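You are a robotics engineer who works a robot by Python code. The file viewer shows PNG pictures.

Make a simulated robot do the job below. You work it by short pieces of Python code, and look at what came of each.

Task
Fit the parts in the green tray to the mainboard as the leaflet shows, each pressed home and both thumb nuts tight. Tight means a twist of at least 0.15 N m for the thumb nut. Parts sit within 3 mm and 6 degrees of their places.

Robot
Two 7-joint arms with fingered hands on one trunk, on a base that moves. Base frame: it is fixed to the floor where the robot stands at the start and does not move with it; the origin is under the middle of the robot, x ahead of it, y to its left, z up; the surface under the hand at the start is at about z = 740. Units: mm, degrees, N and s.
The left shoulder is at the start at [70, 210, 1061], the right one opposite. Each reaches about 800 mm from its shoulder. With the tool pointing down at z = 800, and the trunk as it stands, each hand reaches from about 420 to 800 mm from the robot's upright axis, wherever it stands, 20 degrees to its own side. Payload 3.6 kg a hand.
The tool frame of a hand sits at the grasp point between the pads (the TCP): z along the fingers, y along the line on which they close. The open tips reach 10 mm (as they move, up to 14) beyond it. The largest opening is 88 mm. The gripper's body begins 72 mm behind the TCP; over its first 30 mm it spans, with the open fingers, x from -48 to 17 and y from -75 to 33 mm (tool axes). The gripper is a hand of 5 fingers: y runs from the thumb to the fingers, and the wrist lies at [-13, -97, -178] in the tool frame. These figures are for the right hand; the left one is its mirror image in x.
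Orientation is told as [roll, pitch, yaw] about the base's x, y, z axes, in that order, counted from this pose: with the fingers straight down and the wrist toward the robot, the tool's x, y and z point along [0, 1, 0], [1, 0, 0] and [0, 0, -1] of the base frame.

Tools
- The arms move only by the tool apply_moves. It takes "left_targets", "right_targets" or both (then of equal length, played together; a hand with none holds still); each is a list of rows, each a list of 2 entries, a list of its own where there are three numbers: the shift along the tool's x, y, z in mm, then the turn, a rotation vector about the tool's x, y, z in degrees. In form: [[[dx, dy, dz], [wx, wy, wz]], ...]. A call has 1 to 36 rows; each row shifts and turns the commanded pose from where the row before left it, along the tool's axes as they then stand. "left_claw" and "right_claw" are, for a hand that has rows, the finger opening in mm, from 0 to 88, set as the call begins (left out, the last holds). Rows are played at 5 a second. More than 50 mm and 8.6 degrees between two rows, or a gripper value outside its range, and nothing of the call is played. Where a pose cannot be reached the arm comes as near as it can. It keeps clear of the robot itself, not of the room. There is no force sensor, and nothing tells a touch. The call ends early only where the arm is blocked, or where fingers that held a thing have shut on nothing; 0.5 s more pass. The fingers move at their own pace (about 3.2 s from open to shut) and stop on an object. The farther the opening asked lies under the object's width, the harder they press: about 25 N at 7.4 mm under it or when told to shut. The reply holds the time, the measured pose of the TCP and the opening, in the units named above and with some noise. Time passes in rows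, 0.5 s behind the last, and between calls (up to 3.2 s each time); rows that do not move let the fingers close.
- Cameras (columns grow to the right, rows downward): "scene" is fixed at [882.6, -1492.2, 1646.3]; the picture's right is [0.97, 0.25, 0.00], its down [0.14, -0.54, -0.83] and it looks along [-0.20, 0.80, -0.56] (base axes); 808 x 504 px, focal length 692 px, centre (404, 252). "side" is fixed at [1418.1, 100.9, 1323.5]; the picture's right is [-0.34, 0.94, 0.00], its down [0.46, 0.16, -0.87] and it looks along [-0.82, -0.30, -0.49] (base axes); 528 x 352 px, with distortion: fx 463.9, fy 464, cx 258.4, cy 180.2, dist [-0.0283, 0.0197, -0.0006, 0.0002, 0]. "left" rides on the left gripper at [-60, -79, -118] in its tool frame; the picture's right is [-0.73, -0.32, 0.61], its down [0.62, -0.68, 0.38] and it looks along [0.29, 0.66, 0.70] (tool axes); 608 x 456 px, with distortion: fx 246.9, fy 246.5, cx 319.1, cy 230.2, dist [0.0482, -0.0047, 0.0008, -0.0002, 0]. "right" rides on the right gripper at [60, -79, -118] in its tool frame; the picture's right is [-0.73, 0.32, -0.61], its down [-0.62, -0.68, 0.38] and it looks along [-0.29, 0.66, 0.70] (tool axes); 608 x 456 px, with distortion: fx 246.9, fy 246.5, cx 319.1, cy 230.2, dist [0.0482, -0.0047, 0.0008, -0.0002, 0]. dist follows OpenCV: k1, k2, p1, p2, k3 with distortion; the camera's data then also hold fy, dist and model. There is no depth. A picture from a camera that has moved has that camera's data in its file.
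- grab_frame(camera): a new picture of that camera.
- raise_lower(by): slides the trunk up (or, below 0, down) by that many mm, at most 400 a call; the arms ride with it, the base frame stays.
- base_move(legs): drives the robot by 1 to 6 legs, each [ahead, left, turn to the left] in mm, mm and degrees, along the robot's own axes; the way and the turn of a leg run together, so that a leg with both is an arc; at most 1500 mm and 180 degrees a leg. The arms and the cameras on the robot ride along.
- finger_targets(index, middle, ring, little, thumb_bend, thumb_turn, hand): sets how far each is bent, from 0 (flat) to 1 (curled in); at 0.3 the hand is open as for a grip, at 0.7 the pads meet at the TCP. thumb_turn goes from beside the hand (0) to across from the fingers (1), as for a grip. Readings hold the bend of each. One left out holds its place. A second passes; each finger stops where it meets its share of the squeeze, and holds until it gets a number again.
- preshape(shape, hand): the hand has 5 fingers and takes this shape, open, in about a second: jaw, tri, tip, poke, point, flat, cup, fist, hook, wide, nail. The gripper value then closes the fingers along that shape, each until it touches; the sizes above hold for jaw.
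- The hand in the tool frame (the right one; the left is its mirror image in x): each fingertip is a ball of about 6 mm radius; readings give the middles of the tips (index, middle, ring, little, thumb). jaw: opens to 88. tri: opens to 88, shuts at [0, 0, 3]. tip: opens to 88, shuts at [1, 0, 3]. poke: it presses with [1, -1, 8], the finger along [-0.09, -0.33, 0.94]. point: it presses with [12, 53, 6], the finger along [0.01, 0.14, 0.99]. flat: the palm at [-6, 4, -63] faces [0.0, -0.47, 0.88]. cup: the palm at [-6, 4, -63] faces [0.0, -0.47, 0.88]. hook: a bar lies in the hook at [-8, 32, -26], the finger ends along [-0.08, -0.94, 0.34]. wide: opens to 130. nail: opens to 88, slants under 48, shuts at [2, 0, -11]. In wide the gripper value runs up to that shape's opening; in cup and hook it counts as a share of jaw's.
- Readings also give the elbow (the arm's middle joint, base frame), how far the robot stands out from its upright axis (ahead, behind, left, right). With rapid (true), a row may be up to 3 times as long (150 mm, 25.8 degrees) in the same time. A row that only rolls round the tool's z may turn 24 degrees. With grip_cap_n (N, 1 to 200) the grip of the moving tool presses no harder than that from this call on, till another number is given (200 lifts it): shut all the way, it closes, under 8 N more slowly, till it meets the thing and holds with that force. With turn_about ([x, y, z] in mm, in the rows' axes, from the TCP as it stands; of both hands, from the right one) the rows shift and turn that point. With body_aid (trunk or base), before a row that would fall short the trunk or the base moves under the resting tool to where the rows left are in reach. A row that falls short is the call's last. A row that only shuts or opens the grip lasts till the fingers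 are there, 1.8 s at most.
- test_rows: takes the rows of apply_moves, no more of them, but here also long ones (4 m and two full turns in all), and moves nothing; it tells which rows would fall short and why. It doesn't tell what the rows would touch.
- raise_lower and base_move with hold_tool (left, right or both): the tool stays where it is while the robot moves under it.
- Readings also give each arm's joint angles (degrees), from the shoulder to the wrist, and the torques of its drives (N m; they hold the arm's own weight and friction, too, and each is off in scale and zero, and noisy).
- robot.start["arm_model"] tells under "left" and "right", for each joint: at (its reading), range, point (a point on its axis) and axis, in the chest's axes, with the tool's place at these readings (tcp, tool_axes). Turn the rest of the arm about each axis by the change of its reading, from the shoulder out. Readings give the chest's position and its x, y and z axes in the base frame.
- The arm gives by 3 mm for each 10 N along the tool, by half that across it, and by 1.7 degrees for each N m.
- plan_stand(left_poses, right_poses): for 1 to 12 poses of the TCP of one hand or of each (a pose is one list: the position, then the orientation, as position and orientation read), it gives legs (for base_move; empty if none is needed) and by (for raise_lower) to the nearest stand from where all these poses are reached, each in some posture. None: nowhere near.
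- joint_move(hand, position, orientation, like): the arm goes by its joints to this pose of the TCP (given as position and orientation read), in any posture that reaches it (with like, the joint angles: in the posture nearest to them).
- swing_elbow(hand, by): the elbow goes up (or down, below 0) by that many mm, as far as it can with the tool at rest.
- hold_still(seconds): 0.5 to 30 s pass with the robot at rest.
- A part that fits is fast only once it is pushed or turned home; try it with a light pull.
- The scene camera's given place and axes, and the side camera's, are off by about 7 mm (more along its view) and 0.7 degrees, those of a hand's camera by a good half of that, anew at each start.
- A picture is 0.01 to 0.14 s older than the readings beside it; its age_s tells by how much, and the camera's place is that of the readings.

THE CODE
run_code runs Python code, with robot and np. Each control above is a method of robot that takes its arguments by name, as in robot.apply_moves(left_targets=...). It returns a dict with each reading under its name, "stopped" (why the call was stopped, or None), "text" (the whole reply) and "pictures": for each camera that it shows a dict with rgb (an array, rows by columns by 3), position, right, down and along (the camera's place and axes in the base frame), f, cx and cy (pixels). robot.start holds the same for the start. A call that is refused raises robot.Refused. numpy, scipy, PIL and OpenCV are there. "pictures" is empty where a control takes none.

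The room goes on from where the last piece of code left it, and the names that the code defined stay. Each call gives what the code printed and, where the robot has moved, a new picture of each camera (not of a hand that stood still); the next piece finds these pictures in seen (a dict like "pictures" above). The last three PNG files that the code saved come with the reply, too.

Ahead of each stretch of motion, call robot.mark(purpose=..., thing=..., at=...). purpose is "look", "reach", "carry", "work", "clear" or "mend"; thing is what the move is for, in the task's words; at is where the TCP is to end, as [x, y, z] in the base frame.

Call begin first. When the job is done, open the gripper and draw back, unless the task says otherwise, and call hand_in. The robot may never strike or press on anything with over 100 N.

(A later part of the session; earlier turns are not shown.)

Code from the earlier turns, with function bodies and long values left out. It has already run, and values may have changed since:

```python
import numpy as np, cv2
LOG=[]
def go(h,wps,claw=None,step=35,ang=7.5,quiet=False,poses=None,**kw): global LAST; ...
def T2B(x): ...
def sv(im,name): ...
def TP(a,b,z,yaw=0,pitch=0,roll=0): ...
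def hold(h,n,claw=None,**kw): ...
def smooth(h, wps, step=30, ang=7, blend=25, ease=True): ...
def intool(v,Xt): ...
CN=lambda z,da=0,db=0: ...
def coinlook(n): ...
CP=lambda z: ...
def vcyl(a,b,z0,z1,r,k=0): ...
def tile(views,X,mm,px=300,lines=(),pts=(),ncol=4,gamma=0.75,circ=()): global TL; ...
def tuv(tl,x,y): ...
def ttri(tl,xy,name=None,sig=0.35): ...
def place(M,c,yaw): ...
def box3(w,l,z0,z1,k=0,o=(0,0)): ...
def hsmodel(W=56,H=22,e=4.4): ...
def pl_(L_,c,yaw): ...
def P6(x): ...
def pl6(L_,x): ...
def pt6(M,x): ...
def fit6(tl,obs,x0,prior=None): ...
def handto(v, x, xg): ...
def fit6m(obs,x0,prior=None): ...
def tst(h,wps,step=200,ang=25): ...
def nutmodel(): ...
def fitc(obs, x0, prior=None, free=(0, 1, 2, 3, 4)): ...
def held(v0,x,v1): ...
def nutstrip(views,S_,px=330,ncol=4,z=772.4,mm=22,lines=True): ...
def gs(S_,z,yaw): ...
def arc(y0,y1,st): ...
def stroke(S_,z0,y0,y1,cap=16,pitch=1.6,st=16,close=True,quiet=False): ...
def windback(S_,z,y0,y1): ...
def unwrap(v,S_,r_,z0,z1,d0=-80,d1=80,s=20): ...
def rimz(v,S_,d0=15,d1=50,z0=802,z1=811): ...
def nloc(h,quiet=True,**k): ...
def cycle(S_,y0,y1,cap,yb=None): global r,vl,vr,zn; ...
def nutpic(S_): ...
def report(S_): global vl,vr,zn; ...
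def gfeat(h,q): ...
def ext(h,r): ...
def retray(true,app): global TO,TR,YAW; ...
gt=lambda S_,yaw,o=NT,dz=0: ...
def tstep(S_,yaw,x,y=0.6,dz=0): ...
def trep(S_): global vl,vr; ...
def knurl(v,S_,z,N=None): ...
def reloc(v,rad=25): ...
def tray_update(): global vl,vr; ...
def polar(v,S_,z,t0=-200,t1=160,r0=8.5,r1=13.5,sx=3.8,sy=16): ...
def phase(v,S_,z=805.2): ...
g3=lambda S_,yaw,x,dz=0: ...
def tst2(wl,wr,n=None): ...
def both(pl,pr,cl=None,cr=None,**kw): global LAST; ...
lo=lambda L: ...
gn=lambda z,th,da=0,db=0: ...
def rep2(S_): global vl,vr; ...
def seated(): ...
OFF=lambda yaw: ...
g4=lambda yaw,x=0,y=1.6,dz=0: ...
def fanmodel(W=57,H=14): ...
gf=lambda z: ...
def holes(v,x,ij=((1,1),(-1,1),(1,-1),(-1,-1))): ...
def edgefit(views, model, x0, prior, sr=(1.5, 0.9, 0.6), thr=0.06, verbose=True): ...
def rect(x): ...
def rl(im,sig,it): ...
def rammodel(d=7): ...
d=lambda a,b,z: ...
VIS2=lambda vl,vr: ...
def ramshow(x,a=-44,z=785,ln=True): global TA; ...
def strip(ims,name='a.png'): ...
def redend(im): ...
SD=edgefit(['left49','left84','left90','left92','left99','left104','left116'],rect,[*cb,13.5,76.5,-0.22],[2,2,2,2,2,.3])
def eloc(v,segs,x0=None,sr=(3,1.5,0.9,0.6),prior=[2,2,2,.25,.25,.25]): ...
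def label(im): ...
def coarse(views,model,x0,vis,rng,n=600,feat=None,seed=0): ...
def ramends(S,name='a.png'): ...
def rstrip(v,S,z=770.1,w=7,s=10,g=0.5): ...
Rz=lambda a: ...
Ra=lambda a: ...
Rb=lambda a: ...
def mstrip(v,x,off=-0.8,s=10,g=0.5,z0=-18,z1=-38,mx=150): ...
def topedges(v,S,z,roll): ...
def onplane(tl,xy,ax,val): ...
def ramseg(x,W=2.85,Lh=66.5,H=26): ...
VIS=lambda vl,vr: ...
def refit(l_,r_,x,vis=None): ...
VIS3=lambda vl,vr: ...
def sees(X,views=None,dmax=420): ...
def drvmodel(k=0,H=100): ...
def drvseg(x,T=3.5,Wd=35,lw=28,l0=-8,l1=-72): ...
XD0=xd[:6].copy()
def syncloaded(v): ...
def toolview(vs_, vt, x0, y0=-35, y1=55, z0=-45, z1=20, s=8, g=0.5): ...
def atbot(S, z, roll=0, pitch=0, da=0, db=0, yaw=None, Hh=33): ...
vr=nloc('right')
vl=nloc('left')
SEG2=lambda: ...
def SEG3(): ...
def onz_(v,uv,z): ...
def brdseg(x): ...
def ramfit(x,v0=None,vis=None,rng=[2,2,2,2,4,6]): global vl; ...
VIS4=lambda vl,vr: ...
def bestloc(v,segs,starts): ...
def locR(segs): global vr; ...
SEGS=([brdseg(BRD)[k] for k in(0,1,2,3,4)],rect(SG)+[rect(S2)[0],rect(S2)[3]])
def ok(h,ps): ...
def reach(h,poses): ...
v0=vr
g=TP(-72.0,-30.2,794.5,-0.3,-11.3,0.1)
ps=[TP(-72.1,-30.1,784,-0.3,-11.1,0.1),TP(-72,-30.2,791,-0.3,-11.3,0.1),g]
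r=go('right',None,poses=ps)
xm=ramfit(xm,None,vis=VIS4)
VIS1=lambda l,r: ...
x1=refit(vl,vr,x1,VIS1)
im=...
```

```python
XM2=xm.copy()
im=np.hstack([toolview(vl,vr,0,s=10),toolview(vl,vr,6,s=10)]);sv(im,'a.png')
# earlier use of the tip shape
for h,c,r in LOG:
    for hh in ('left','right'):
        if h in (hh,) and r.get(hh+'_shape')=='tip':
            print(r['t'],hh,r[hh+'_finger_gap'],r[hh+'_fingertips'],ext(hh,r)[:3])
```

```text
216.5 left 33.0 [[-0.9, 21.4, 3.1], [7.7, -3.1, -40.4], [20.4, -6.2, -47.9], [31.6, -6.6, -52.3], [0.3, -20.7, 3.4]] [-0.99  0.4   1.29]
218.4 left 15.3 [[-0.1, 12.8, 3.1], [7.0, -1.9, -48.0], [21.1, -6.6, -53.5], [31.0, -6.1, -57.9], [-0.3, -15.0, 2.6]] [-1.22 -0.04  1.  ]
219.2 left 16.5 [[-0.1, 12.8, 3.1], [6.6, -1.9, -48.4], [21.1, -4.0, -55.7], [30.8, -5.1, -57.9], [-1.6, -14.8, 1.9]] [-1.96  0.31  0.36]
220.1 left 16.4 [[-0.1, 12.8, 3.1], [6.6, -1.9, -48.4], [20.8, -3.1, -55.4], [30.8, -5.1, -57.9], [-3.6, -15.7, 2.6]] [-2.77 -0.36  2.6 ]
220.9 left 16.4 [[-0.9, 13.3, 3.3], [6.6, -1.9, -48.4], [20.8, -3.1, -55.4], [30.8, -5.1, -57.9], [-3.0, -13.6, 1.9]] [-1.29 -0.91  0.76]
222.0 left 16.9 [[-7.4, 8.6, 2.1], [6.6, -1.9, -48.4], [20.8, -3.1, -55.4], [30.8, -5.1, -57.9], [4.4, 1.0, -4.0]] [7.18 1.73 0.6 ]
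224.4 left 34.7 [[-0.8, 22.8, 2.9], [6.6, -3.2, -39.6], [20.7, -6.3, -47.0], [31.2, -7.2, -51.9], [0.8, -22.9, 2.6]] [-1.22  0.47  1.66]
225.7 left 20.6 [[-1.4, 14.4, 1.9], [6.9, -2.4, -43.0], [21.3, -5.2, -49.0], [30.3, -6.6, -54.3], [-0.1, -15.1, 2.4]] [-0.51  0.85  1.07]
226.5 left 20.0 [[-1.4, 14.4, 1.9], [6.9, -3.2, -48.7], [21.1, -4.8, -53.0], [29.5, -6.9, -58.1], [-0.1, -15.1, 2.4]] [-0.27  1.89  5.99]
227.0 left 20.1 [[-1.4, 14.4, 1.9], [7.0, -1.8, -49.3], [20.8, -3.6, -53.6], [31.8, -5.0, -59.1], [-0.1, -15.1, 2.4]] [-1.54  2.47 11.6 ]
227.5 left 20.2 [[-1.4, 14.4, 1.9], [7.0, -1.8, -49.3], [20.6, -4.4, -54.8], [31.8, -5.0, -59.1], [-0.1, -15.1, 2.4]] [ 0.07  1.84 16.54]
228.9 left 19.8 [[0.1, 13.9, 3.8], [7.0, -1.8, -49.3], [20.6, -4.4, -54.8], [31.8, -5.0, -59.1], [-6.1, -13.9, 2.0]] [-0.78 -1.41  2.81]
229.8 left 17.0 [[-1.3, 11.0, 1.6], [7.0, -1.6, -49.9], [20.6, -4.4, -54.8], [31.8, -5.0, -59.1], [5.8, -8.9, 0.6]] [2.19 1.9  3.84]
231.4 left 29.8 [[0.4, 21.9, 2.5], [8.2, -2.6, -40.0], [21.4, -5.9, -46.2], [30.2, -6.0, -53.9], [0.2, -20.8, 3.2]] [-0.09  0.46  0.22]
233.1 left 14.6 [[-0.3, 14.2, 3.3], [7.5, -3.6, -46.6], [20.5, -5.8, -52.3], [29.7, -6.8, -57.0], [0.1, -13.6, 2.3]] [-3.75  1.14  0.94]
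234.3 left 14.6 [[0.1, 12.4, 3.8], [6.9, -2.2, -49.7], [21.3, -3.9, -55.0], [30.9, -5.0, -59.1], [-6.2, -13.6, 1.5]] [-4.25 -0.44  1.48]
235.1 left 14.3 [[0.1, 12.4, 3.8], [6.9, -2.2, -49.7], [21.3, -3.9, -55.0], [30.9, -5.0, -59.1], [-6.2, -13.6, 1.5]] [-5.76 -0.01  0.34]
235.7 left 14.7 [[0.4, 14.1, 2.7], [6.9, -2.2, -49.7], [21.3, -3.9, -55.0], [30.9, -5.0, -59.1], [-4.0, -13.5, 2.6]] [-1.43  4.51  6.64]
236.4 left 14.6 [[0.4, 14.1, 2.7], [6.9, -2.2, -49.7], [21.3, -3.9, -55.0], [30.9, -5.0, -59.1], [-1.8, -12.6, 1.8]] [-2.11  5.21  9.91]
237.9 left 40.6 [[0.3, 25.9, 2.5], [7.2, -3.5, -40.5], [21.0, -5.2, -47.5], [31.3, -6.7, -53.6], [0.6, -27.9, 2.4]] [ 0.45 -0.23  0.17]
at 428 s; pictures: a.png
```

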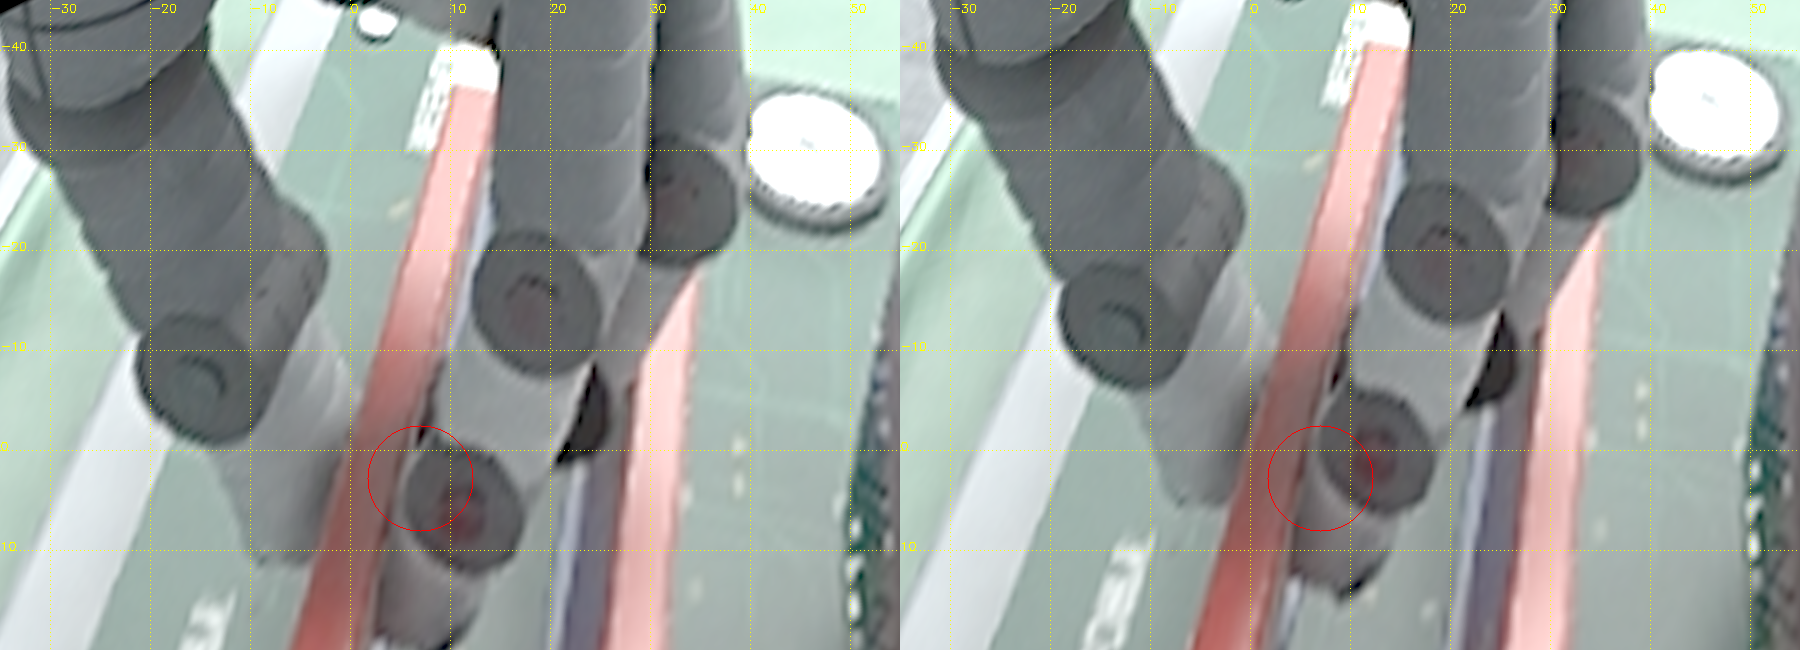

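```python
g=TP(-41.6,-59,810,-0.3,-5,0)
robot.mark(purpose='mend',thing='first memory module',at=list(map(float,T2B([-41.6,-59,794]))))
ps=[TP(-72.3,-30.2,796,-0.3,-11.3,0.1),TP(-72.5,-30.2,803,-0.3,-11,0.1),TP(-71.5,-31,812,-0.3,-10.5,0),TP(-64,-38,816,-0.3,-9,0),TP(-52,-49,816,-0.3,-7,0),TP(-43.5,-57,814,-0.3,-5.5,0),g]
ok('right',ps)
r=go('right',None,poses=ps,claw=12,grip_cap_n=14);print(ext('right',r))
locR(SEGS);vl=nloc('left')
x2=refit(vl,vr,XM2,VIS4);x1=refit(vl,vr,x1,VIS1)
im=np.hstack([tile([vl],[-45,-55,803],40,px=800,gamma=0.55,lines=pl6(rammodel(5),x1)),tile([vl],[-55,35,785],28,px=800,gamma=0.55,lines=pl6(rammodel(5),x2)+pl6(rammodel(5),x1))]);sv(im,'a.png')
```

```text
t 429.7 stopped None
right pos [507.8, -6.9, 811.7] ori [-0.2, -5.0, -18.7] gap 11.1 | cmd [506.2  -6.4 810. ] [  0.   -5.  -18.8]
   q [107.3, -7.1, -116.8, 113.0, 57.9, -80.2, 128.8] tau [10.94, 2.82, 4.17, -0.69, -0.32, -0.27, -0.01]
   tips [[7.2, 11.8, 2.5], [-7.2, 11.3, 2.7], [-21.5, -5.7, -45.7], [-29.7, -5.7, -51.6], [-0.1, -13.0, 3.2]]
[ 0.04 -0.96  0.17 -0.    0.    0.03]
few specks 2 | tool [-39.83 -59.56 811.95] cmd- [-1.77  0.56 -1.95]
right158 tool [-40.59 -59.15 810.84] cmd- [-1.01  0.15 -0.84] n 108 med px 0.12 ['n 106 med px 0.12', 'n 108 med px 0.12', 'n 107 med px 0.12', 'n 108 med px 0.13']
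left170 pnp n 15 rms px 0.11 | tool [ 36.78 109.67 850.54] cmd- [ 0.82  0.11 -0.51]
right158 [-67.82 -30.31 796.94   0.45   0.21  -0.15   2.85  66.53  25.87] red bottom ends [[-67.73, 36.39, 771.46], [-68.09, -96.6, 770.42]]
right158 [-40.27 -31.09 796.91   0.69   6.2    0.08   2.87  66.5   26.07] red bottom ends [[-43.09, 35.71, 771.86], [-43.07, -97.28, 770.27]]
at 430 s; pictures: scene, right, side, a.png
```

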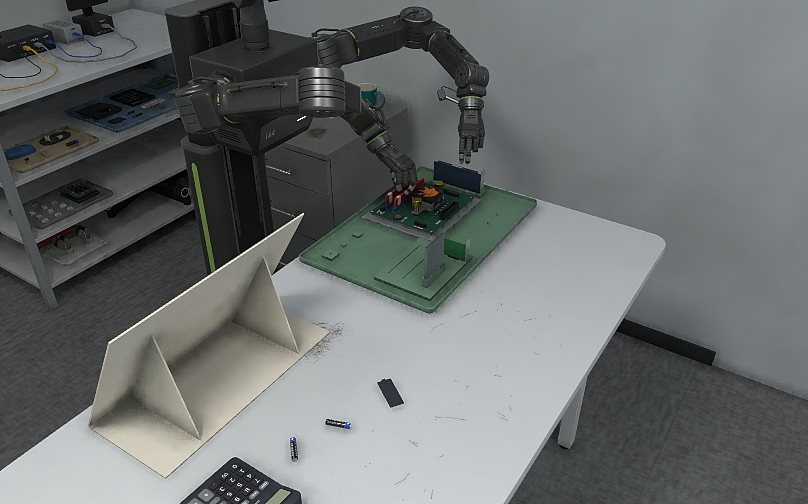

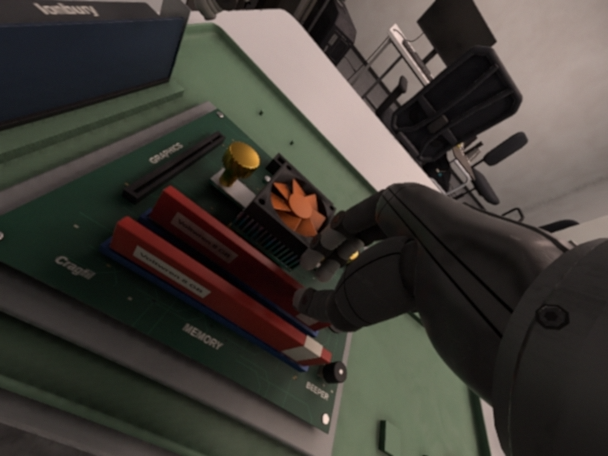

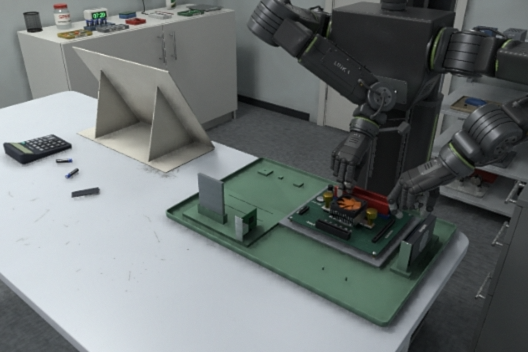

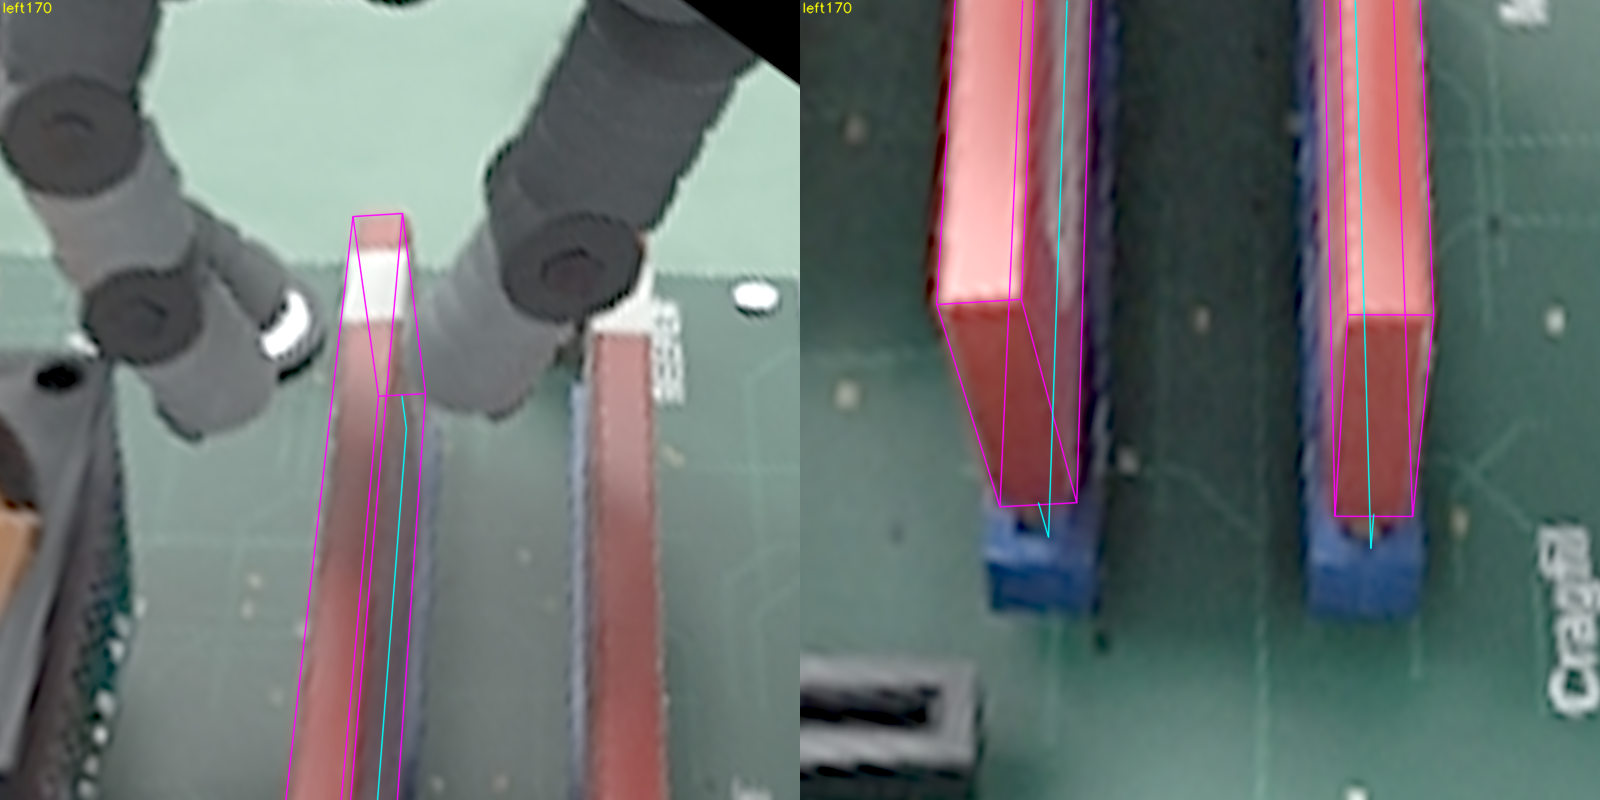

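```python
g=TP(-41.6,-59,793.8,-0.3,-5,0)
r=go('right',None,poses=[TP(-41.6,-59,803,-0.3,-5,0),TP(-41.6,-59,797,-0.3,-5,0),g]);print(ext('right',r))
if abs(ext('right',r)[2])<4:
    r=hold('right',1,claw=0,grip_cap_n=16);print(ext('right',r))
locR(SEGS);vl=nloc('left')
x2=refit(vl,vr,x2,VIS4);x1=refit(vl,vr,x1,VIS1)
im=np.hstack([tile([vl],[-45,-55,803],40,px=800,gamma=0.55,lines=pl6(rammodel(5),x1)),tile([vl],[-55,35,785],28,px=800,gamma=0.55,lines=pl6(rammodel(5),x2)+pl6(rammodel(5),x1))]);sv(im,'a.png')
```

```text
t 430.9 stopped None
right pos [506.6, -7.2, 794.6] ori [-0.2, -5.1, -18.7] gap 10.8 | cmd [506.2  -6.4 793.8] [  0.   -5.  -18.8]
   q [104.5, -7.4, -117.9, 112.2, 55.2, -80.9, 129.4] tau [11.07, 2.29, 3.88, -0.89, -0.47, -0.32, 0.03]
   tips [[7.2, 9.9, 2.7], [-7.2, 11.3, 2.7], [-21.5, -5.7, -45.7], [-30.2, -6.5, -52.2], [-0.1, -13.0, 3.2]]
[-1.22 -1.51  1.16  0.    0.01  0.05]
t 432.0 stopped None
right pos [506.3, -6.5, 794.9] ori [-0.2, -4.9, -18.6] gap 1.1 | cmd [506.2  -6.4 793.8] [  0.   -5.  -18.8]
   q [104.3, -7.4, -117.9, 112.2, 55.3, -80.8, 129.4] tau [12.55, 3.8, 4.14, -1.52, -0.7, -0.63, -0.04]
   tips [[7.5, 4.7, 3.2], [-8.3, 6.4, 2.9], [-21.0, -6.1, -49.3], [-29.7, -6.2, -54.1], [-1.1, -7.3, 3.5]]
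[-2.59 -0.47 -1.35 -0.   -0.   -0.04]
few specks 2 | tool [-41.21 -59.51 794.64] cmd- [-0.39  0.51 -0.84]
right159 tool [-41.88 -59.07 794.32] cmd- [ 0.28  0.07 -0.52] n 107 med px 0.12 ['n 107 med px 0.13', 'n 107 med px 0.12', 'n 107 med px 0.12', 'n 107 med px 0.13']
left171 pnp n 16 rms px 0.15 | tool [ 36.39 109.78 850.48] cmd- [ 1.21  0.01 -0.44]
right159 [-67.71 -30.52 797.06   0.37   0.88  -0.14   2.84  66.2   25.53] red bottom ends [[-67.95, 36.15, 771.49], [-68.28, -96.84, 770.62]]
right159 [-40.18 -31.08 797.01   0.57   6.11   0.22   2.86  66.5   26.05] red bottom ends [[-43.14, 35.66, 771.81], [-42.76, -97.33, 770.5]]
at 432 s; pictures: scene, right, side, a.png
```

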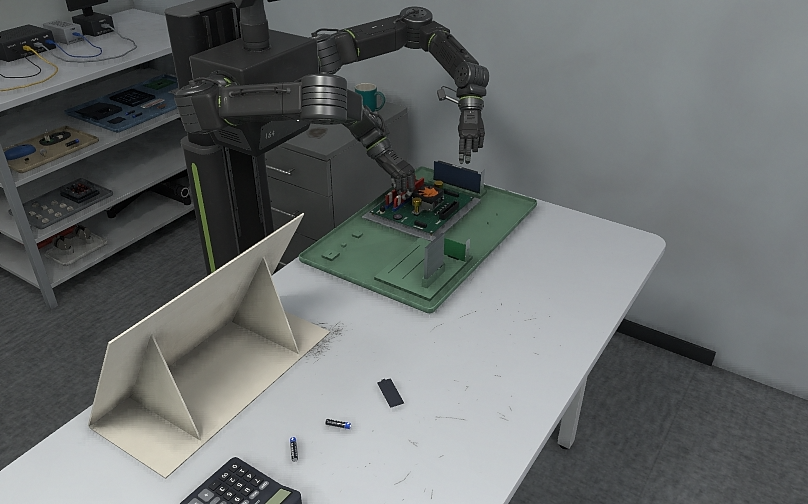

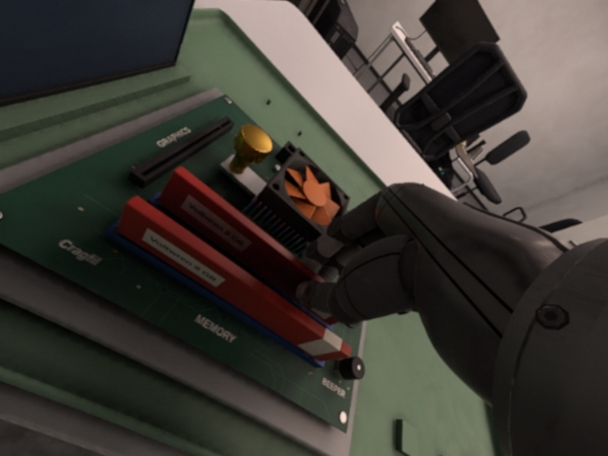

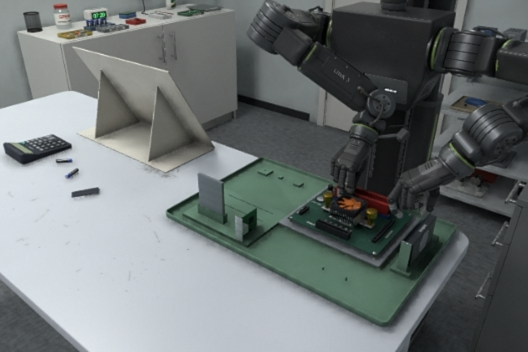

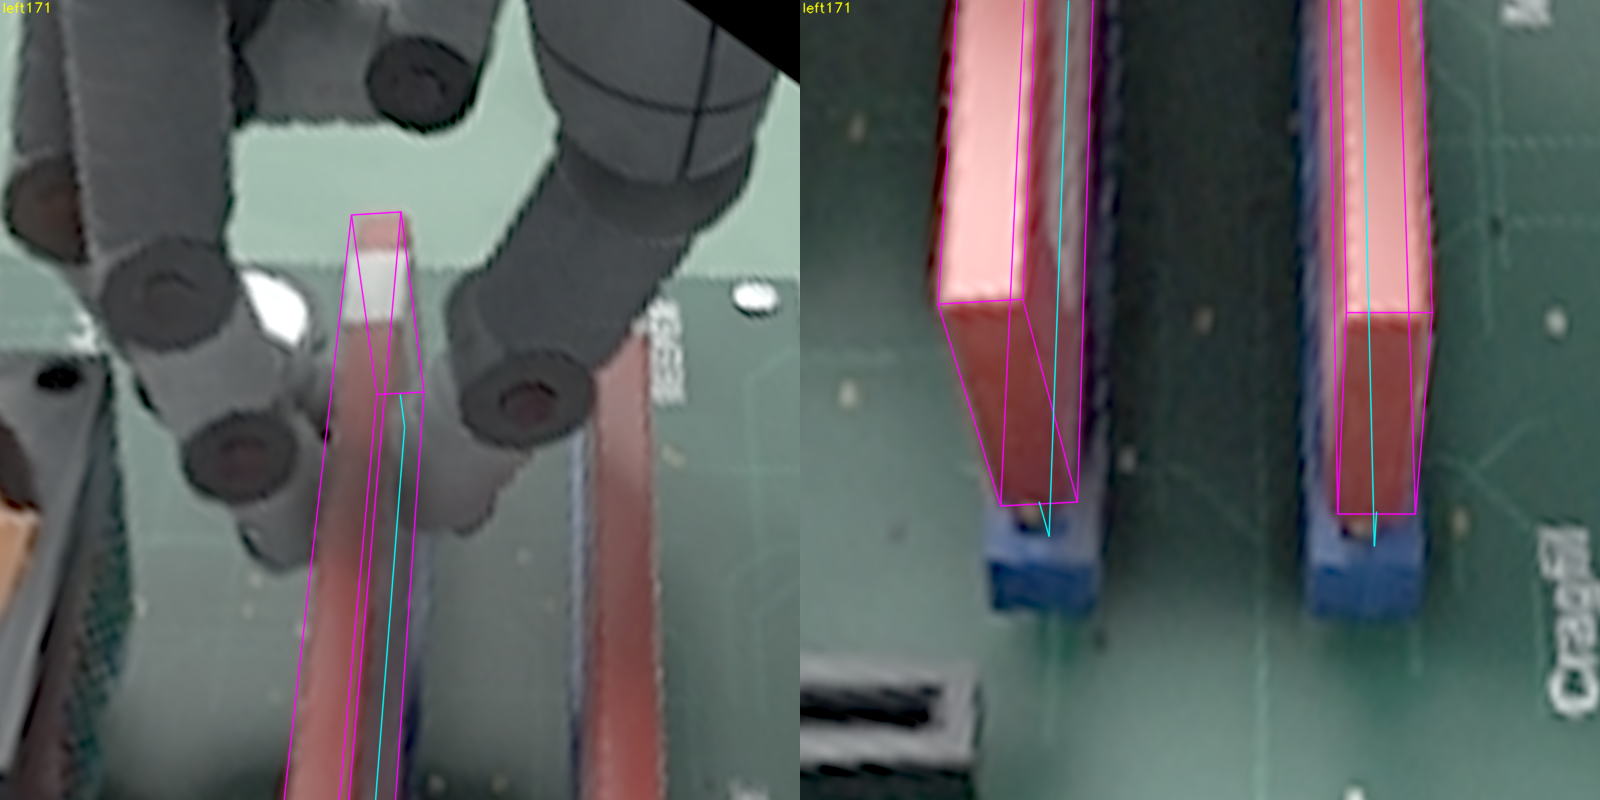

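```python
g=TP(-44.8,-59,783,-0.3,-6,-0.5)
ps=[TP(-43,-59,792.5,-0.3,-5.5,0),TP(-44.6,-59,790.5,-0.3,-6,0),TP(-44.8,-59,787,-0.3,-6,-0.3),g]
ok('right',ps)
r=go('right',None,poses=ps,grip_cap_n=20);print(ext('right',r))
locR(SEGS);vl=nloc('left')
x2=refit(vl,vr,x2,VIS4)
x1=coarse([vl,vr],ramseg,[-42.5,-31,797,0.6,2,-0.2],VIS1(vl,vr),[2.5,1,1,0.5,5,0.5]);x1=refit(vl,vr,x1,VIS1)
im=np.hstack([tile([vl],[-45,-55,803],40,px=800,gamma=0.55,lines=pl6(rammodel(5),x1)),tile([vl],[-55,35,785],28,px=800,gamma=0.55,lines=pl6(rammodel(5),x2)+pl6(rammodel(5),x1))]);sv(im,'a.png')
```

```text
t 433.4 stopped None
right pos [505.0, -5.8, 792.2] ori [-0.4, -6.2, -18.9] gap 0.5 | cmd [503.1  -5.4 783. ] [ -0.5  -6.  -18.8]
   q [104.7, -8.9, -119.2, 112.2, 54.8, -81.3, 131.3] tau [3.71, 0.1, 0.03, 0.55, 1.07, 1.49, -0.21]
   tips [[7.5, 4.7, 3.2], [-5.6, 4.7, 1.6], [-21.4, -4.5, -54.8], [-31.6, -4.2, -59.3], [1.2, -7.0, 2.1]]
[-0.9  -3.77 20.91  0.01  0.   -0.12]
few specks 2 | tool [-43.29 -59.6  792.09] cmd- [-1.51  0.6  -9.09]
right160 tool [-44.11 -60.55 791.94] cmd- [-0.69  1.55 -8.94] n 106 med px 0.15 ['n 106 med px 0.15', 'n 106 med px 0.15', 'n 74 med px 0.18', 'n 73 med px 0.17']
left172 pnp n 13 rms px 0.13 | tool [ 35.92 108.73 850.74] cmd- [ 1.69  1.06 -0.7 ]
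right160 [-67.7  -30.68 797.04   0.44   0.9   -0.2    2.84  66.37  25.68] red bottom ends [[-67.87, 36.02, 771.55], [-68.34, -96.98, 770.54]]
coarse -3.96 [-42.18 -30.94 797.28   0.71   1.53   0.43]
right160 [-42.9  -31.16 797.09   0.68   0.69   0.16   2.86  66.5   26.02] red bottom ends [[-43.39, 35.64, 771.88], [-43.04, -97.35, 770.3]]
at 433 s; pictures: scene, side, a.png
```

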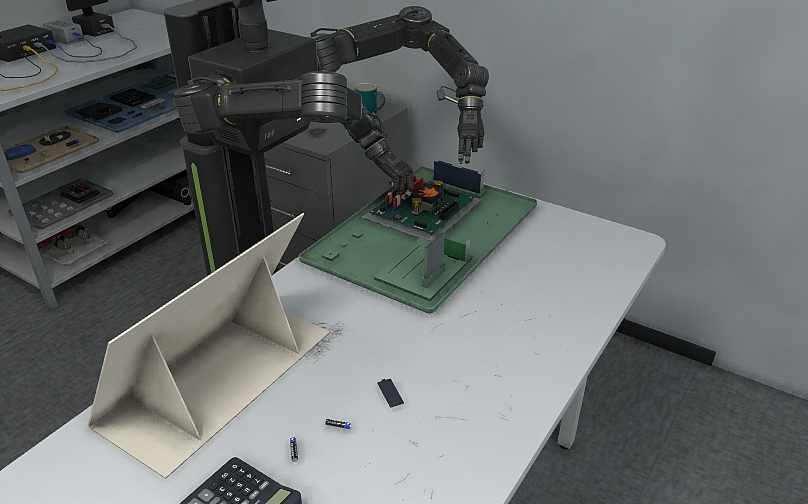

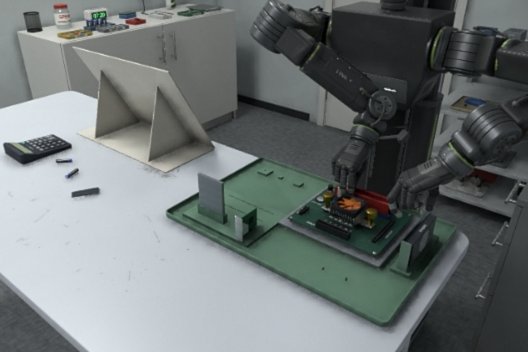

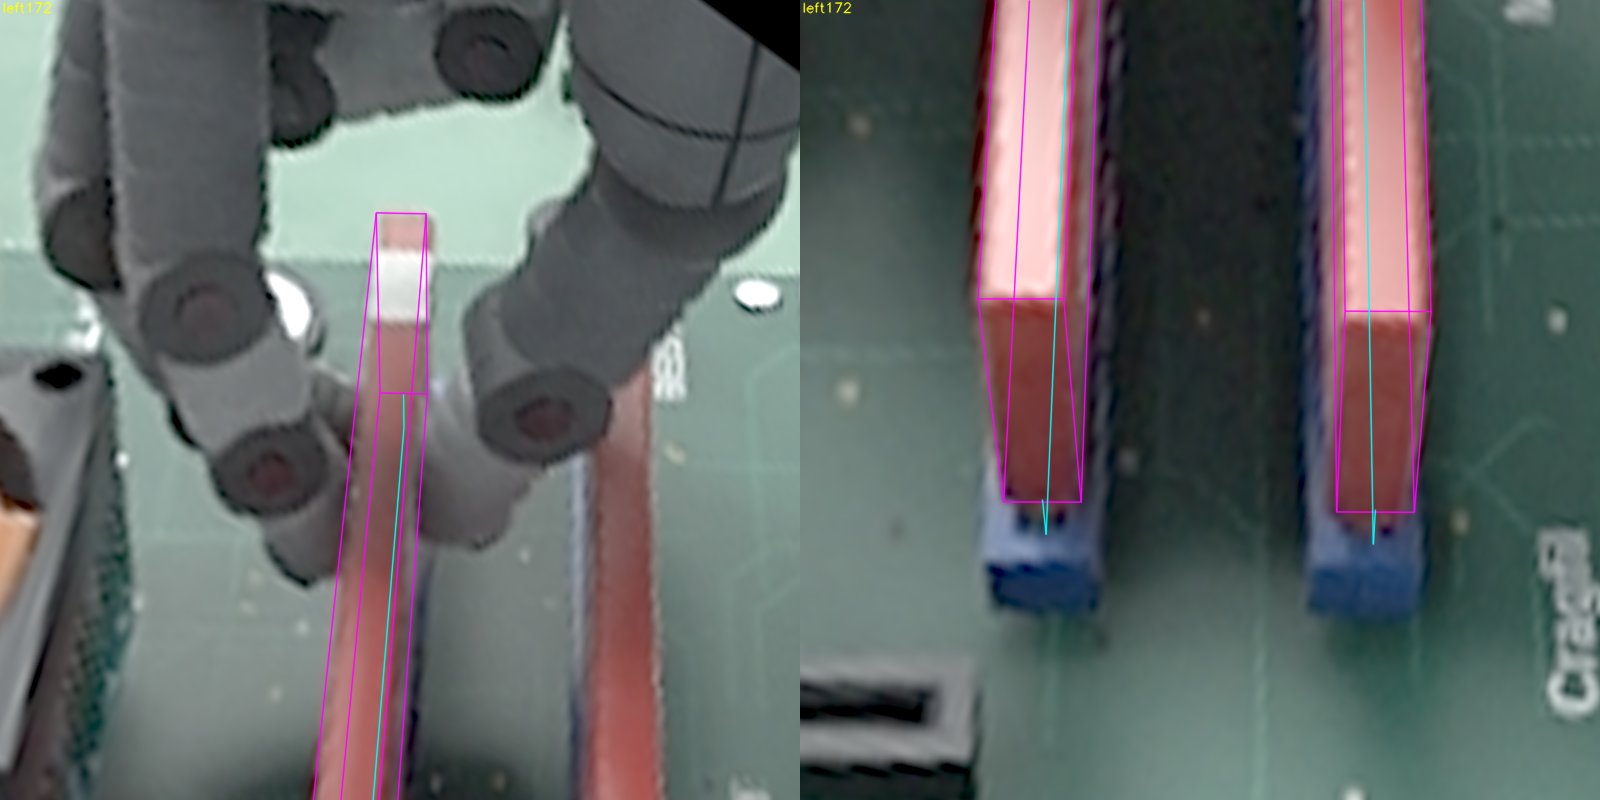

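```python
g=TP(-44.8,-59.3,797,-0.3,-6,-0.3)
robot.mark(purpose='work',thing='first memory module',at=list(map(float,g[0])))
ps=[TP(-44.8,-59.1,789,-0.3,-6,-0.4),TP(-44.8,-59.3,794,-0.3,-6,-0.3),g]
r=go('right',None,poses=ps);print(ext('right',r))
locR(SEGS);vl=nloc('left')
x2=refit(vl,vr,x2,VIS4);x1=refit(vl,vr,x1,VIS1)
im=np.hstack([tile([vl],[-45,-55,803],40,px=800,gamma=0.55,lines=pl6(rammodel(5),x1)),tile([vl],[-55,35,785],28,px=800,gamma=0.55,lines=pl6(rammodel(5),x2)+pl6(rammodel(5),x1))]);sv(im,'a.png')
print(XD0,SD)
```

```text
t 434.3 stopped None
right pos [504.3, -6.1, 794.3] ori [-0.7, -5.8, -18.5] gap 0.5 | cmd [503.   -5.7 797. ] [ -0.3  -6.  -18.8]
   q [105.2, -8.4, -118.5, 112.8, 55.4, -81.4, 130.7] tau [15.37, 4.5, 5.86, -1.54, -1.07, -1.3, 0.06]
   tips [[5.1, 6.2, 2.4], [-4.9, 6.1, 2.6], [-21.4, -4.5, -54.8], [-31.6, -4.2, -59.3], [0.5, -7.1, 2.2]]
[ -0.72   0.89 -10.43  -0.    -0.     0.06]
few specks 2 | tool [-43.62 -59.73 794.34] cmd- [-1.18  0.43  2.66]
right161 tool [-44.18 -59.57 794.31] cmd- [-0.62  0.27  2.69] n 105 med px 0.14 ['n 105 med px 0.14', 'n 105 med px 0.14', 'n 105 med px 0.14', 'n 98 med px 0.13']
left173 pnp n 18 rms px 0.14 | tool [ 37.16 110.08 850.07] cmd- [ 0.45 -0.3  -0.03]
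right161 [-67.63 -30.67 797.     0.51   1.    -0.11   2.83  66.36  25.59] red bottom ends [[-67.95, 36.06, 771.6], [-68.23, -96.93, 770.41]]
right161 [-42.56 -31.11 797.19   0.55   2.02   0.03   2.88  66.5   26.03] red bottom ends [[-43.49, 35.64, 771.85], [-43.47, -97.35, 770.57]]
[ 178.32 -276.32  850.36   -0.05    0.01    0.47] [ 76.47 -30.63 778.    13.76  76.64  -0.3 ]
at 434 s; pictures: scene, side, a.png
```

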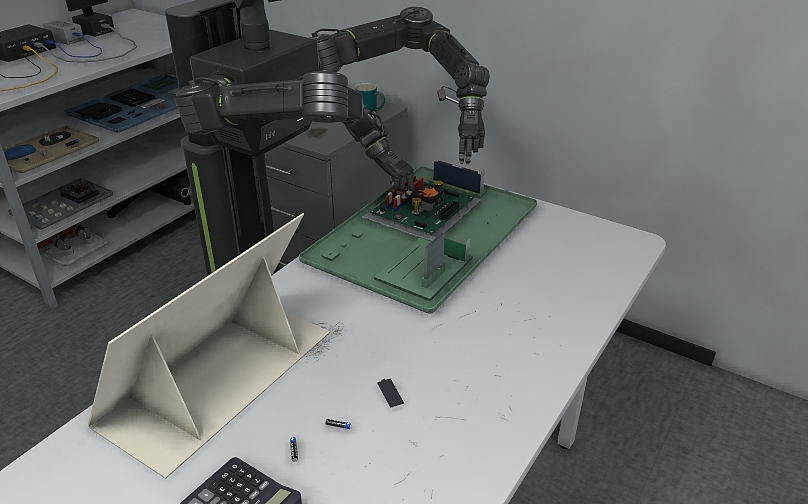

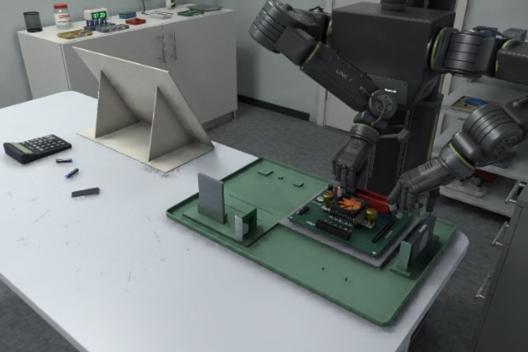

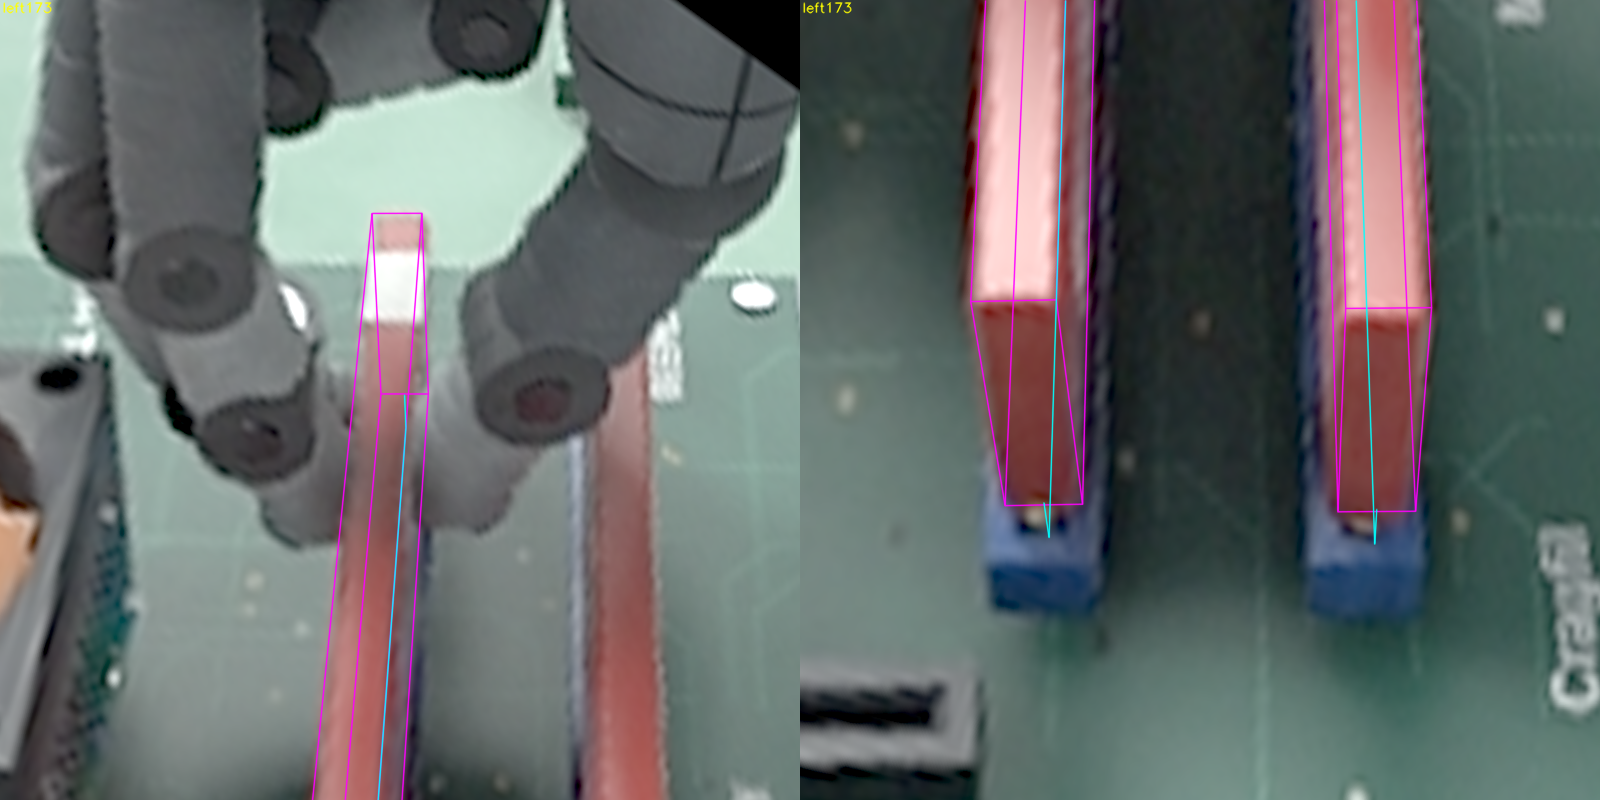

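```python
XM1=x1.copy()
robot.mark(purpose='clear',thing='first memory module',at=list(map(float,T2B([-44.8,-59.5,812]))))
ps=[TP(-45.3,-59.3,795,-0.3,-6,-0.3),TP(-44.8,-59.4,800,-0.3,-6,-0.2),TP(-44.6,-59.5,812,-0.3,-6,0)]
r=go('right',None,poses=ps,claw=18,grip_cap_n=8,quiet=True)
g=TP(178.0,-276.0,866,0.3,-5,0)
robot.mark(purpose='reach',thing='drive',at=list(map(float,T2B([178,-276,834]))))
ps=smooth('right',[TP(-35,-72,840,-0.3,-6,0),TP(150,-248,880,0.3,-5,0),g],step=32,blend=20)
ok('right',ps)
r=go('right',None,poses=ps)
vr=nloc('right');vl=nloc('left')
sv(np.vstack([tile([vr,vl],[178,-276,810],70,px=700,ncol=2,lines=pl6(drvmodel(),XD0)),np.hstack([tile([vl],[-55,35,785],28,px=700,gamma=0.55,lines=pl6(rammodel(5),x2)+pl6(rammodel(5),x1)),tile([vl],[-55,-70,785],38,px=700,gamma=0.55,lines=pl6(rammodel(5),x2)+pl6(rammodel(5),x1))])]),'a.png')
```

```text
t 438.9 stopped None
right pos [647.1, -284.2, 866.8] ori [-0.3, -5.0, -18.0] gap 19.7 | cmd [ 645.5 -281.9  866. ] [  0.   -5.  -18.2]
   q [112.3, 28.7, -125.2, 95.4, 61.9, -49.7, 82.4] tau [14.23, -0.24, 4.77, -1.37, -0.34, 0.08, 0.01]
   tips [[7.1, 15.7, 2.8], [-6.7, 15.6, 3.1], [-21.1, -5.1, -46.8], [-31.5, -6.6, -52.6], [0.3, -16.5, 1.2]]
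few specks 0 | tool [ 179.93 -277.32  866.63] cmd- [-1.93  1.32 -0.63]
left174 pnp n 18 rms px 0.15 | tool [ 36.89 109.5  850.61] cmd- [ 0.71  0.29 -0.57]
at 439 s; pictures: scene, right, side, a.png
```

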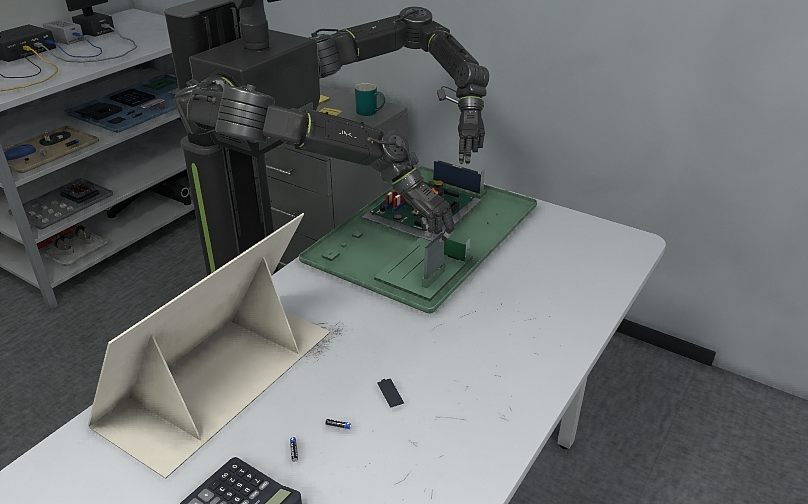

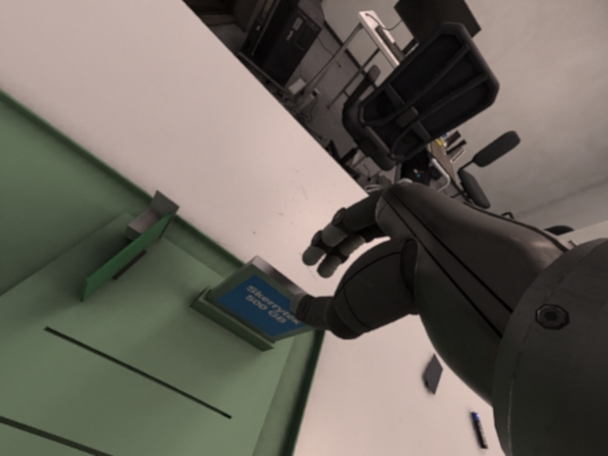

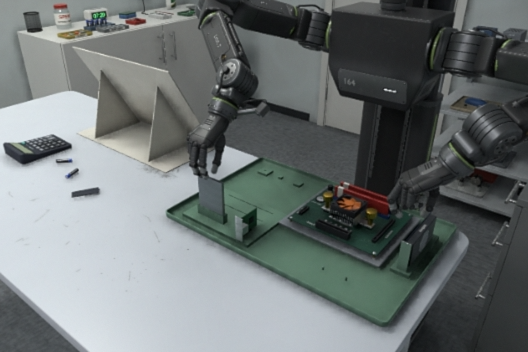

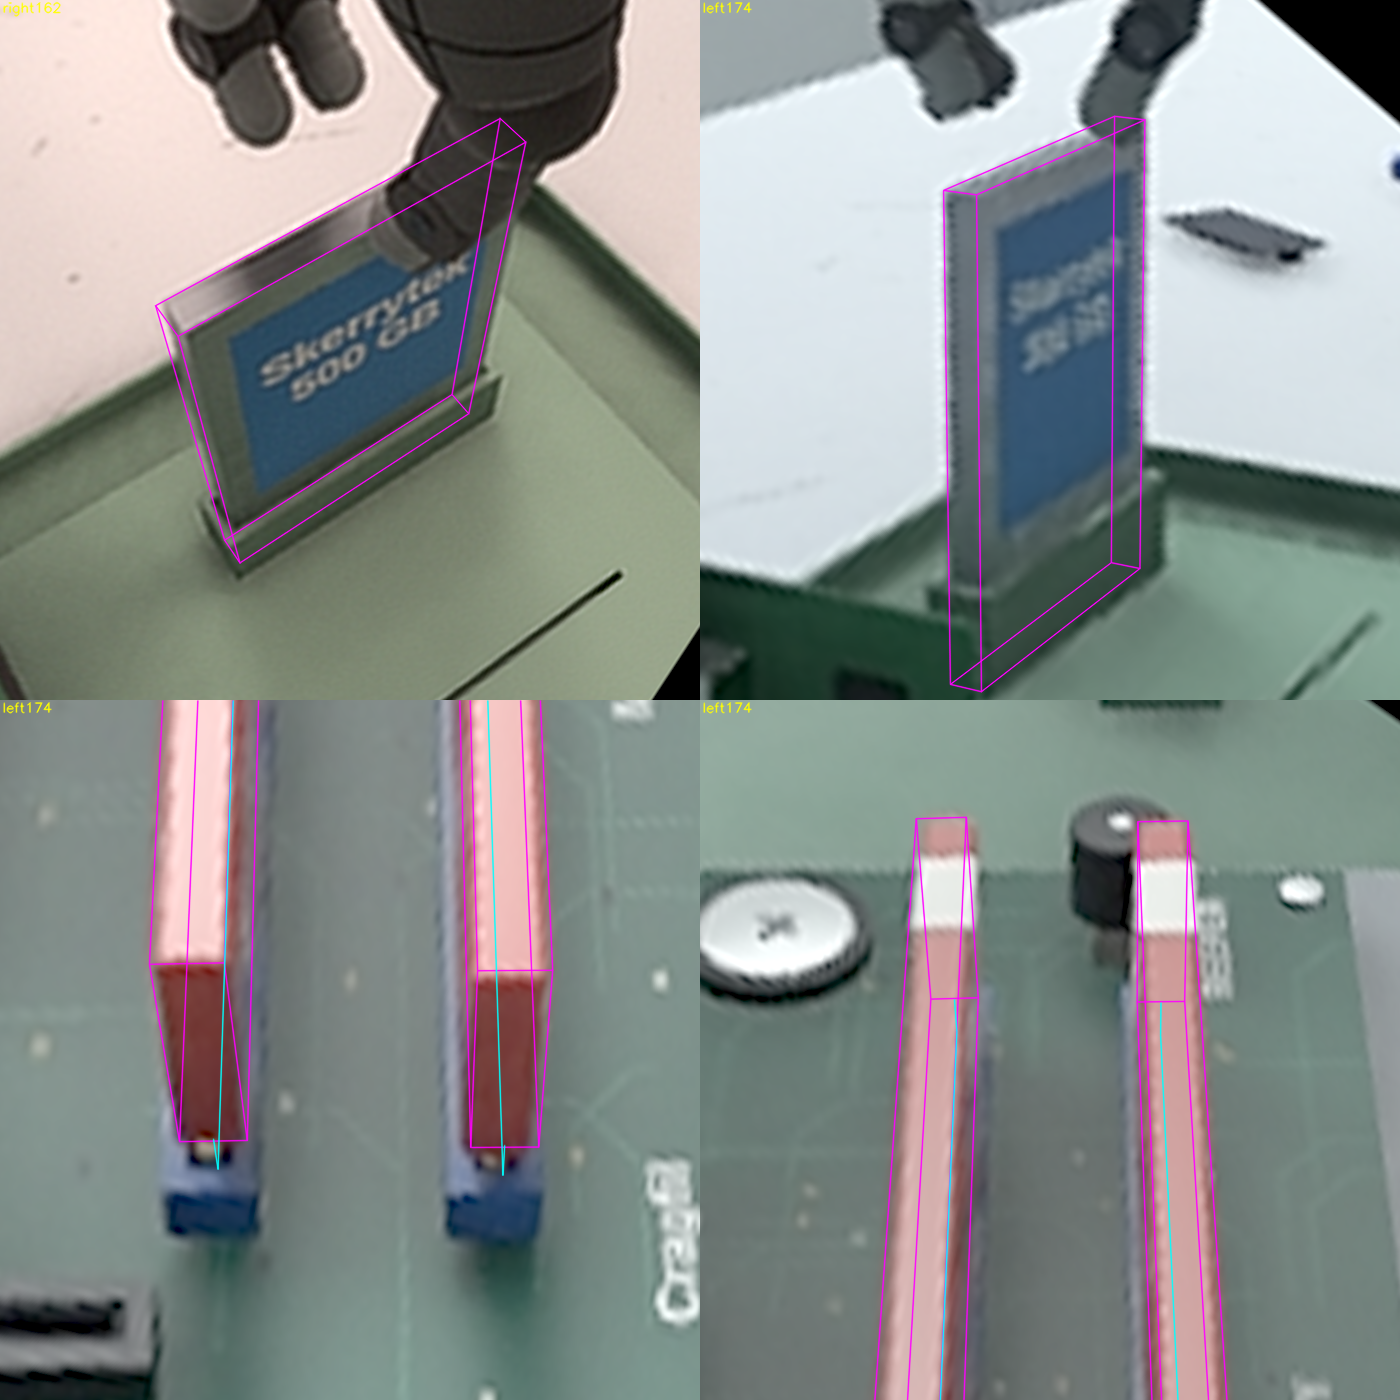

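```python
xd=edgefit2([vr],drvseg,np.r_[XD0,28,-8.2,-70],[3,3,3,0.3,0.3,1,0.1,0.3,1],vis={vr:[2,3,6,7,8,10,11]},sr=(2.5,1.5,0.8),verbose=True)
print(xd.round(2),'in tool',intool(vr,xd[:3]).round(2))
L=pl6(drvmodel(),xd[:6])+[(np.array(s),1) for s in drvseg(xd)[5:9]]
sv(tile([vr],[178,-276,810],55,px=1000,ncol=2,lines=L),'a.png')
sv(tile([vr,vl,'right141','right112'],[172,-182,778],55,px=700,ncol=2),'b.png')
```

```text
edgefit [ 178.1  -277.48  850.56    0.02   -0.05    0.35   28.08   -8.06  -70.62] n 80 med px 0.11
  sd [0.26 0.13 0.5  0.12 0.23 0.21 0.07 0.21 0.6 ]
[ 178.1  -277.48  850.56    0.02   -0.05    0.35   28.08   -8.06  -70.62] in tool [-0.06 -3.21 15.86]
at 439 s; pictures: a.png, b.png
```

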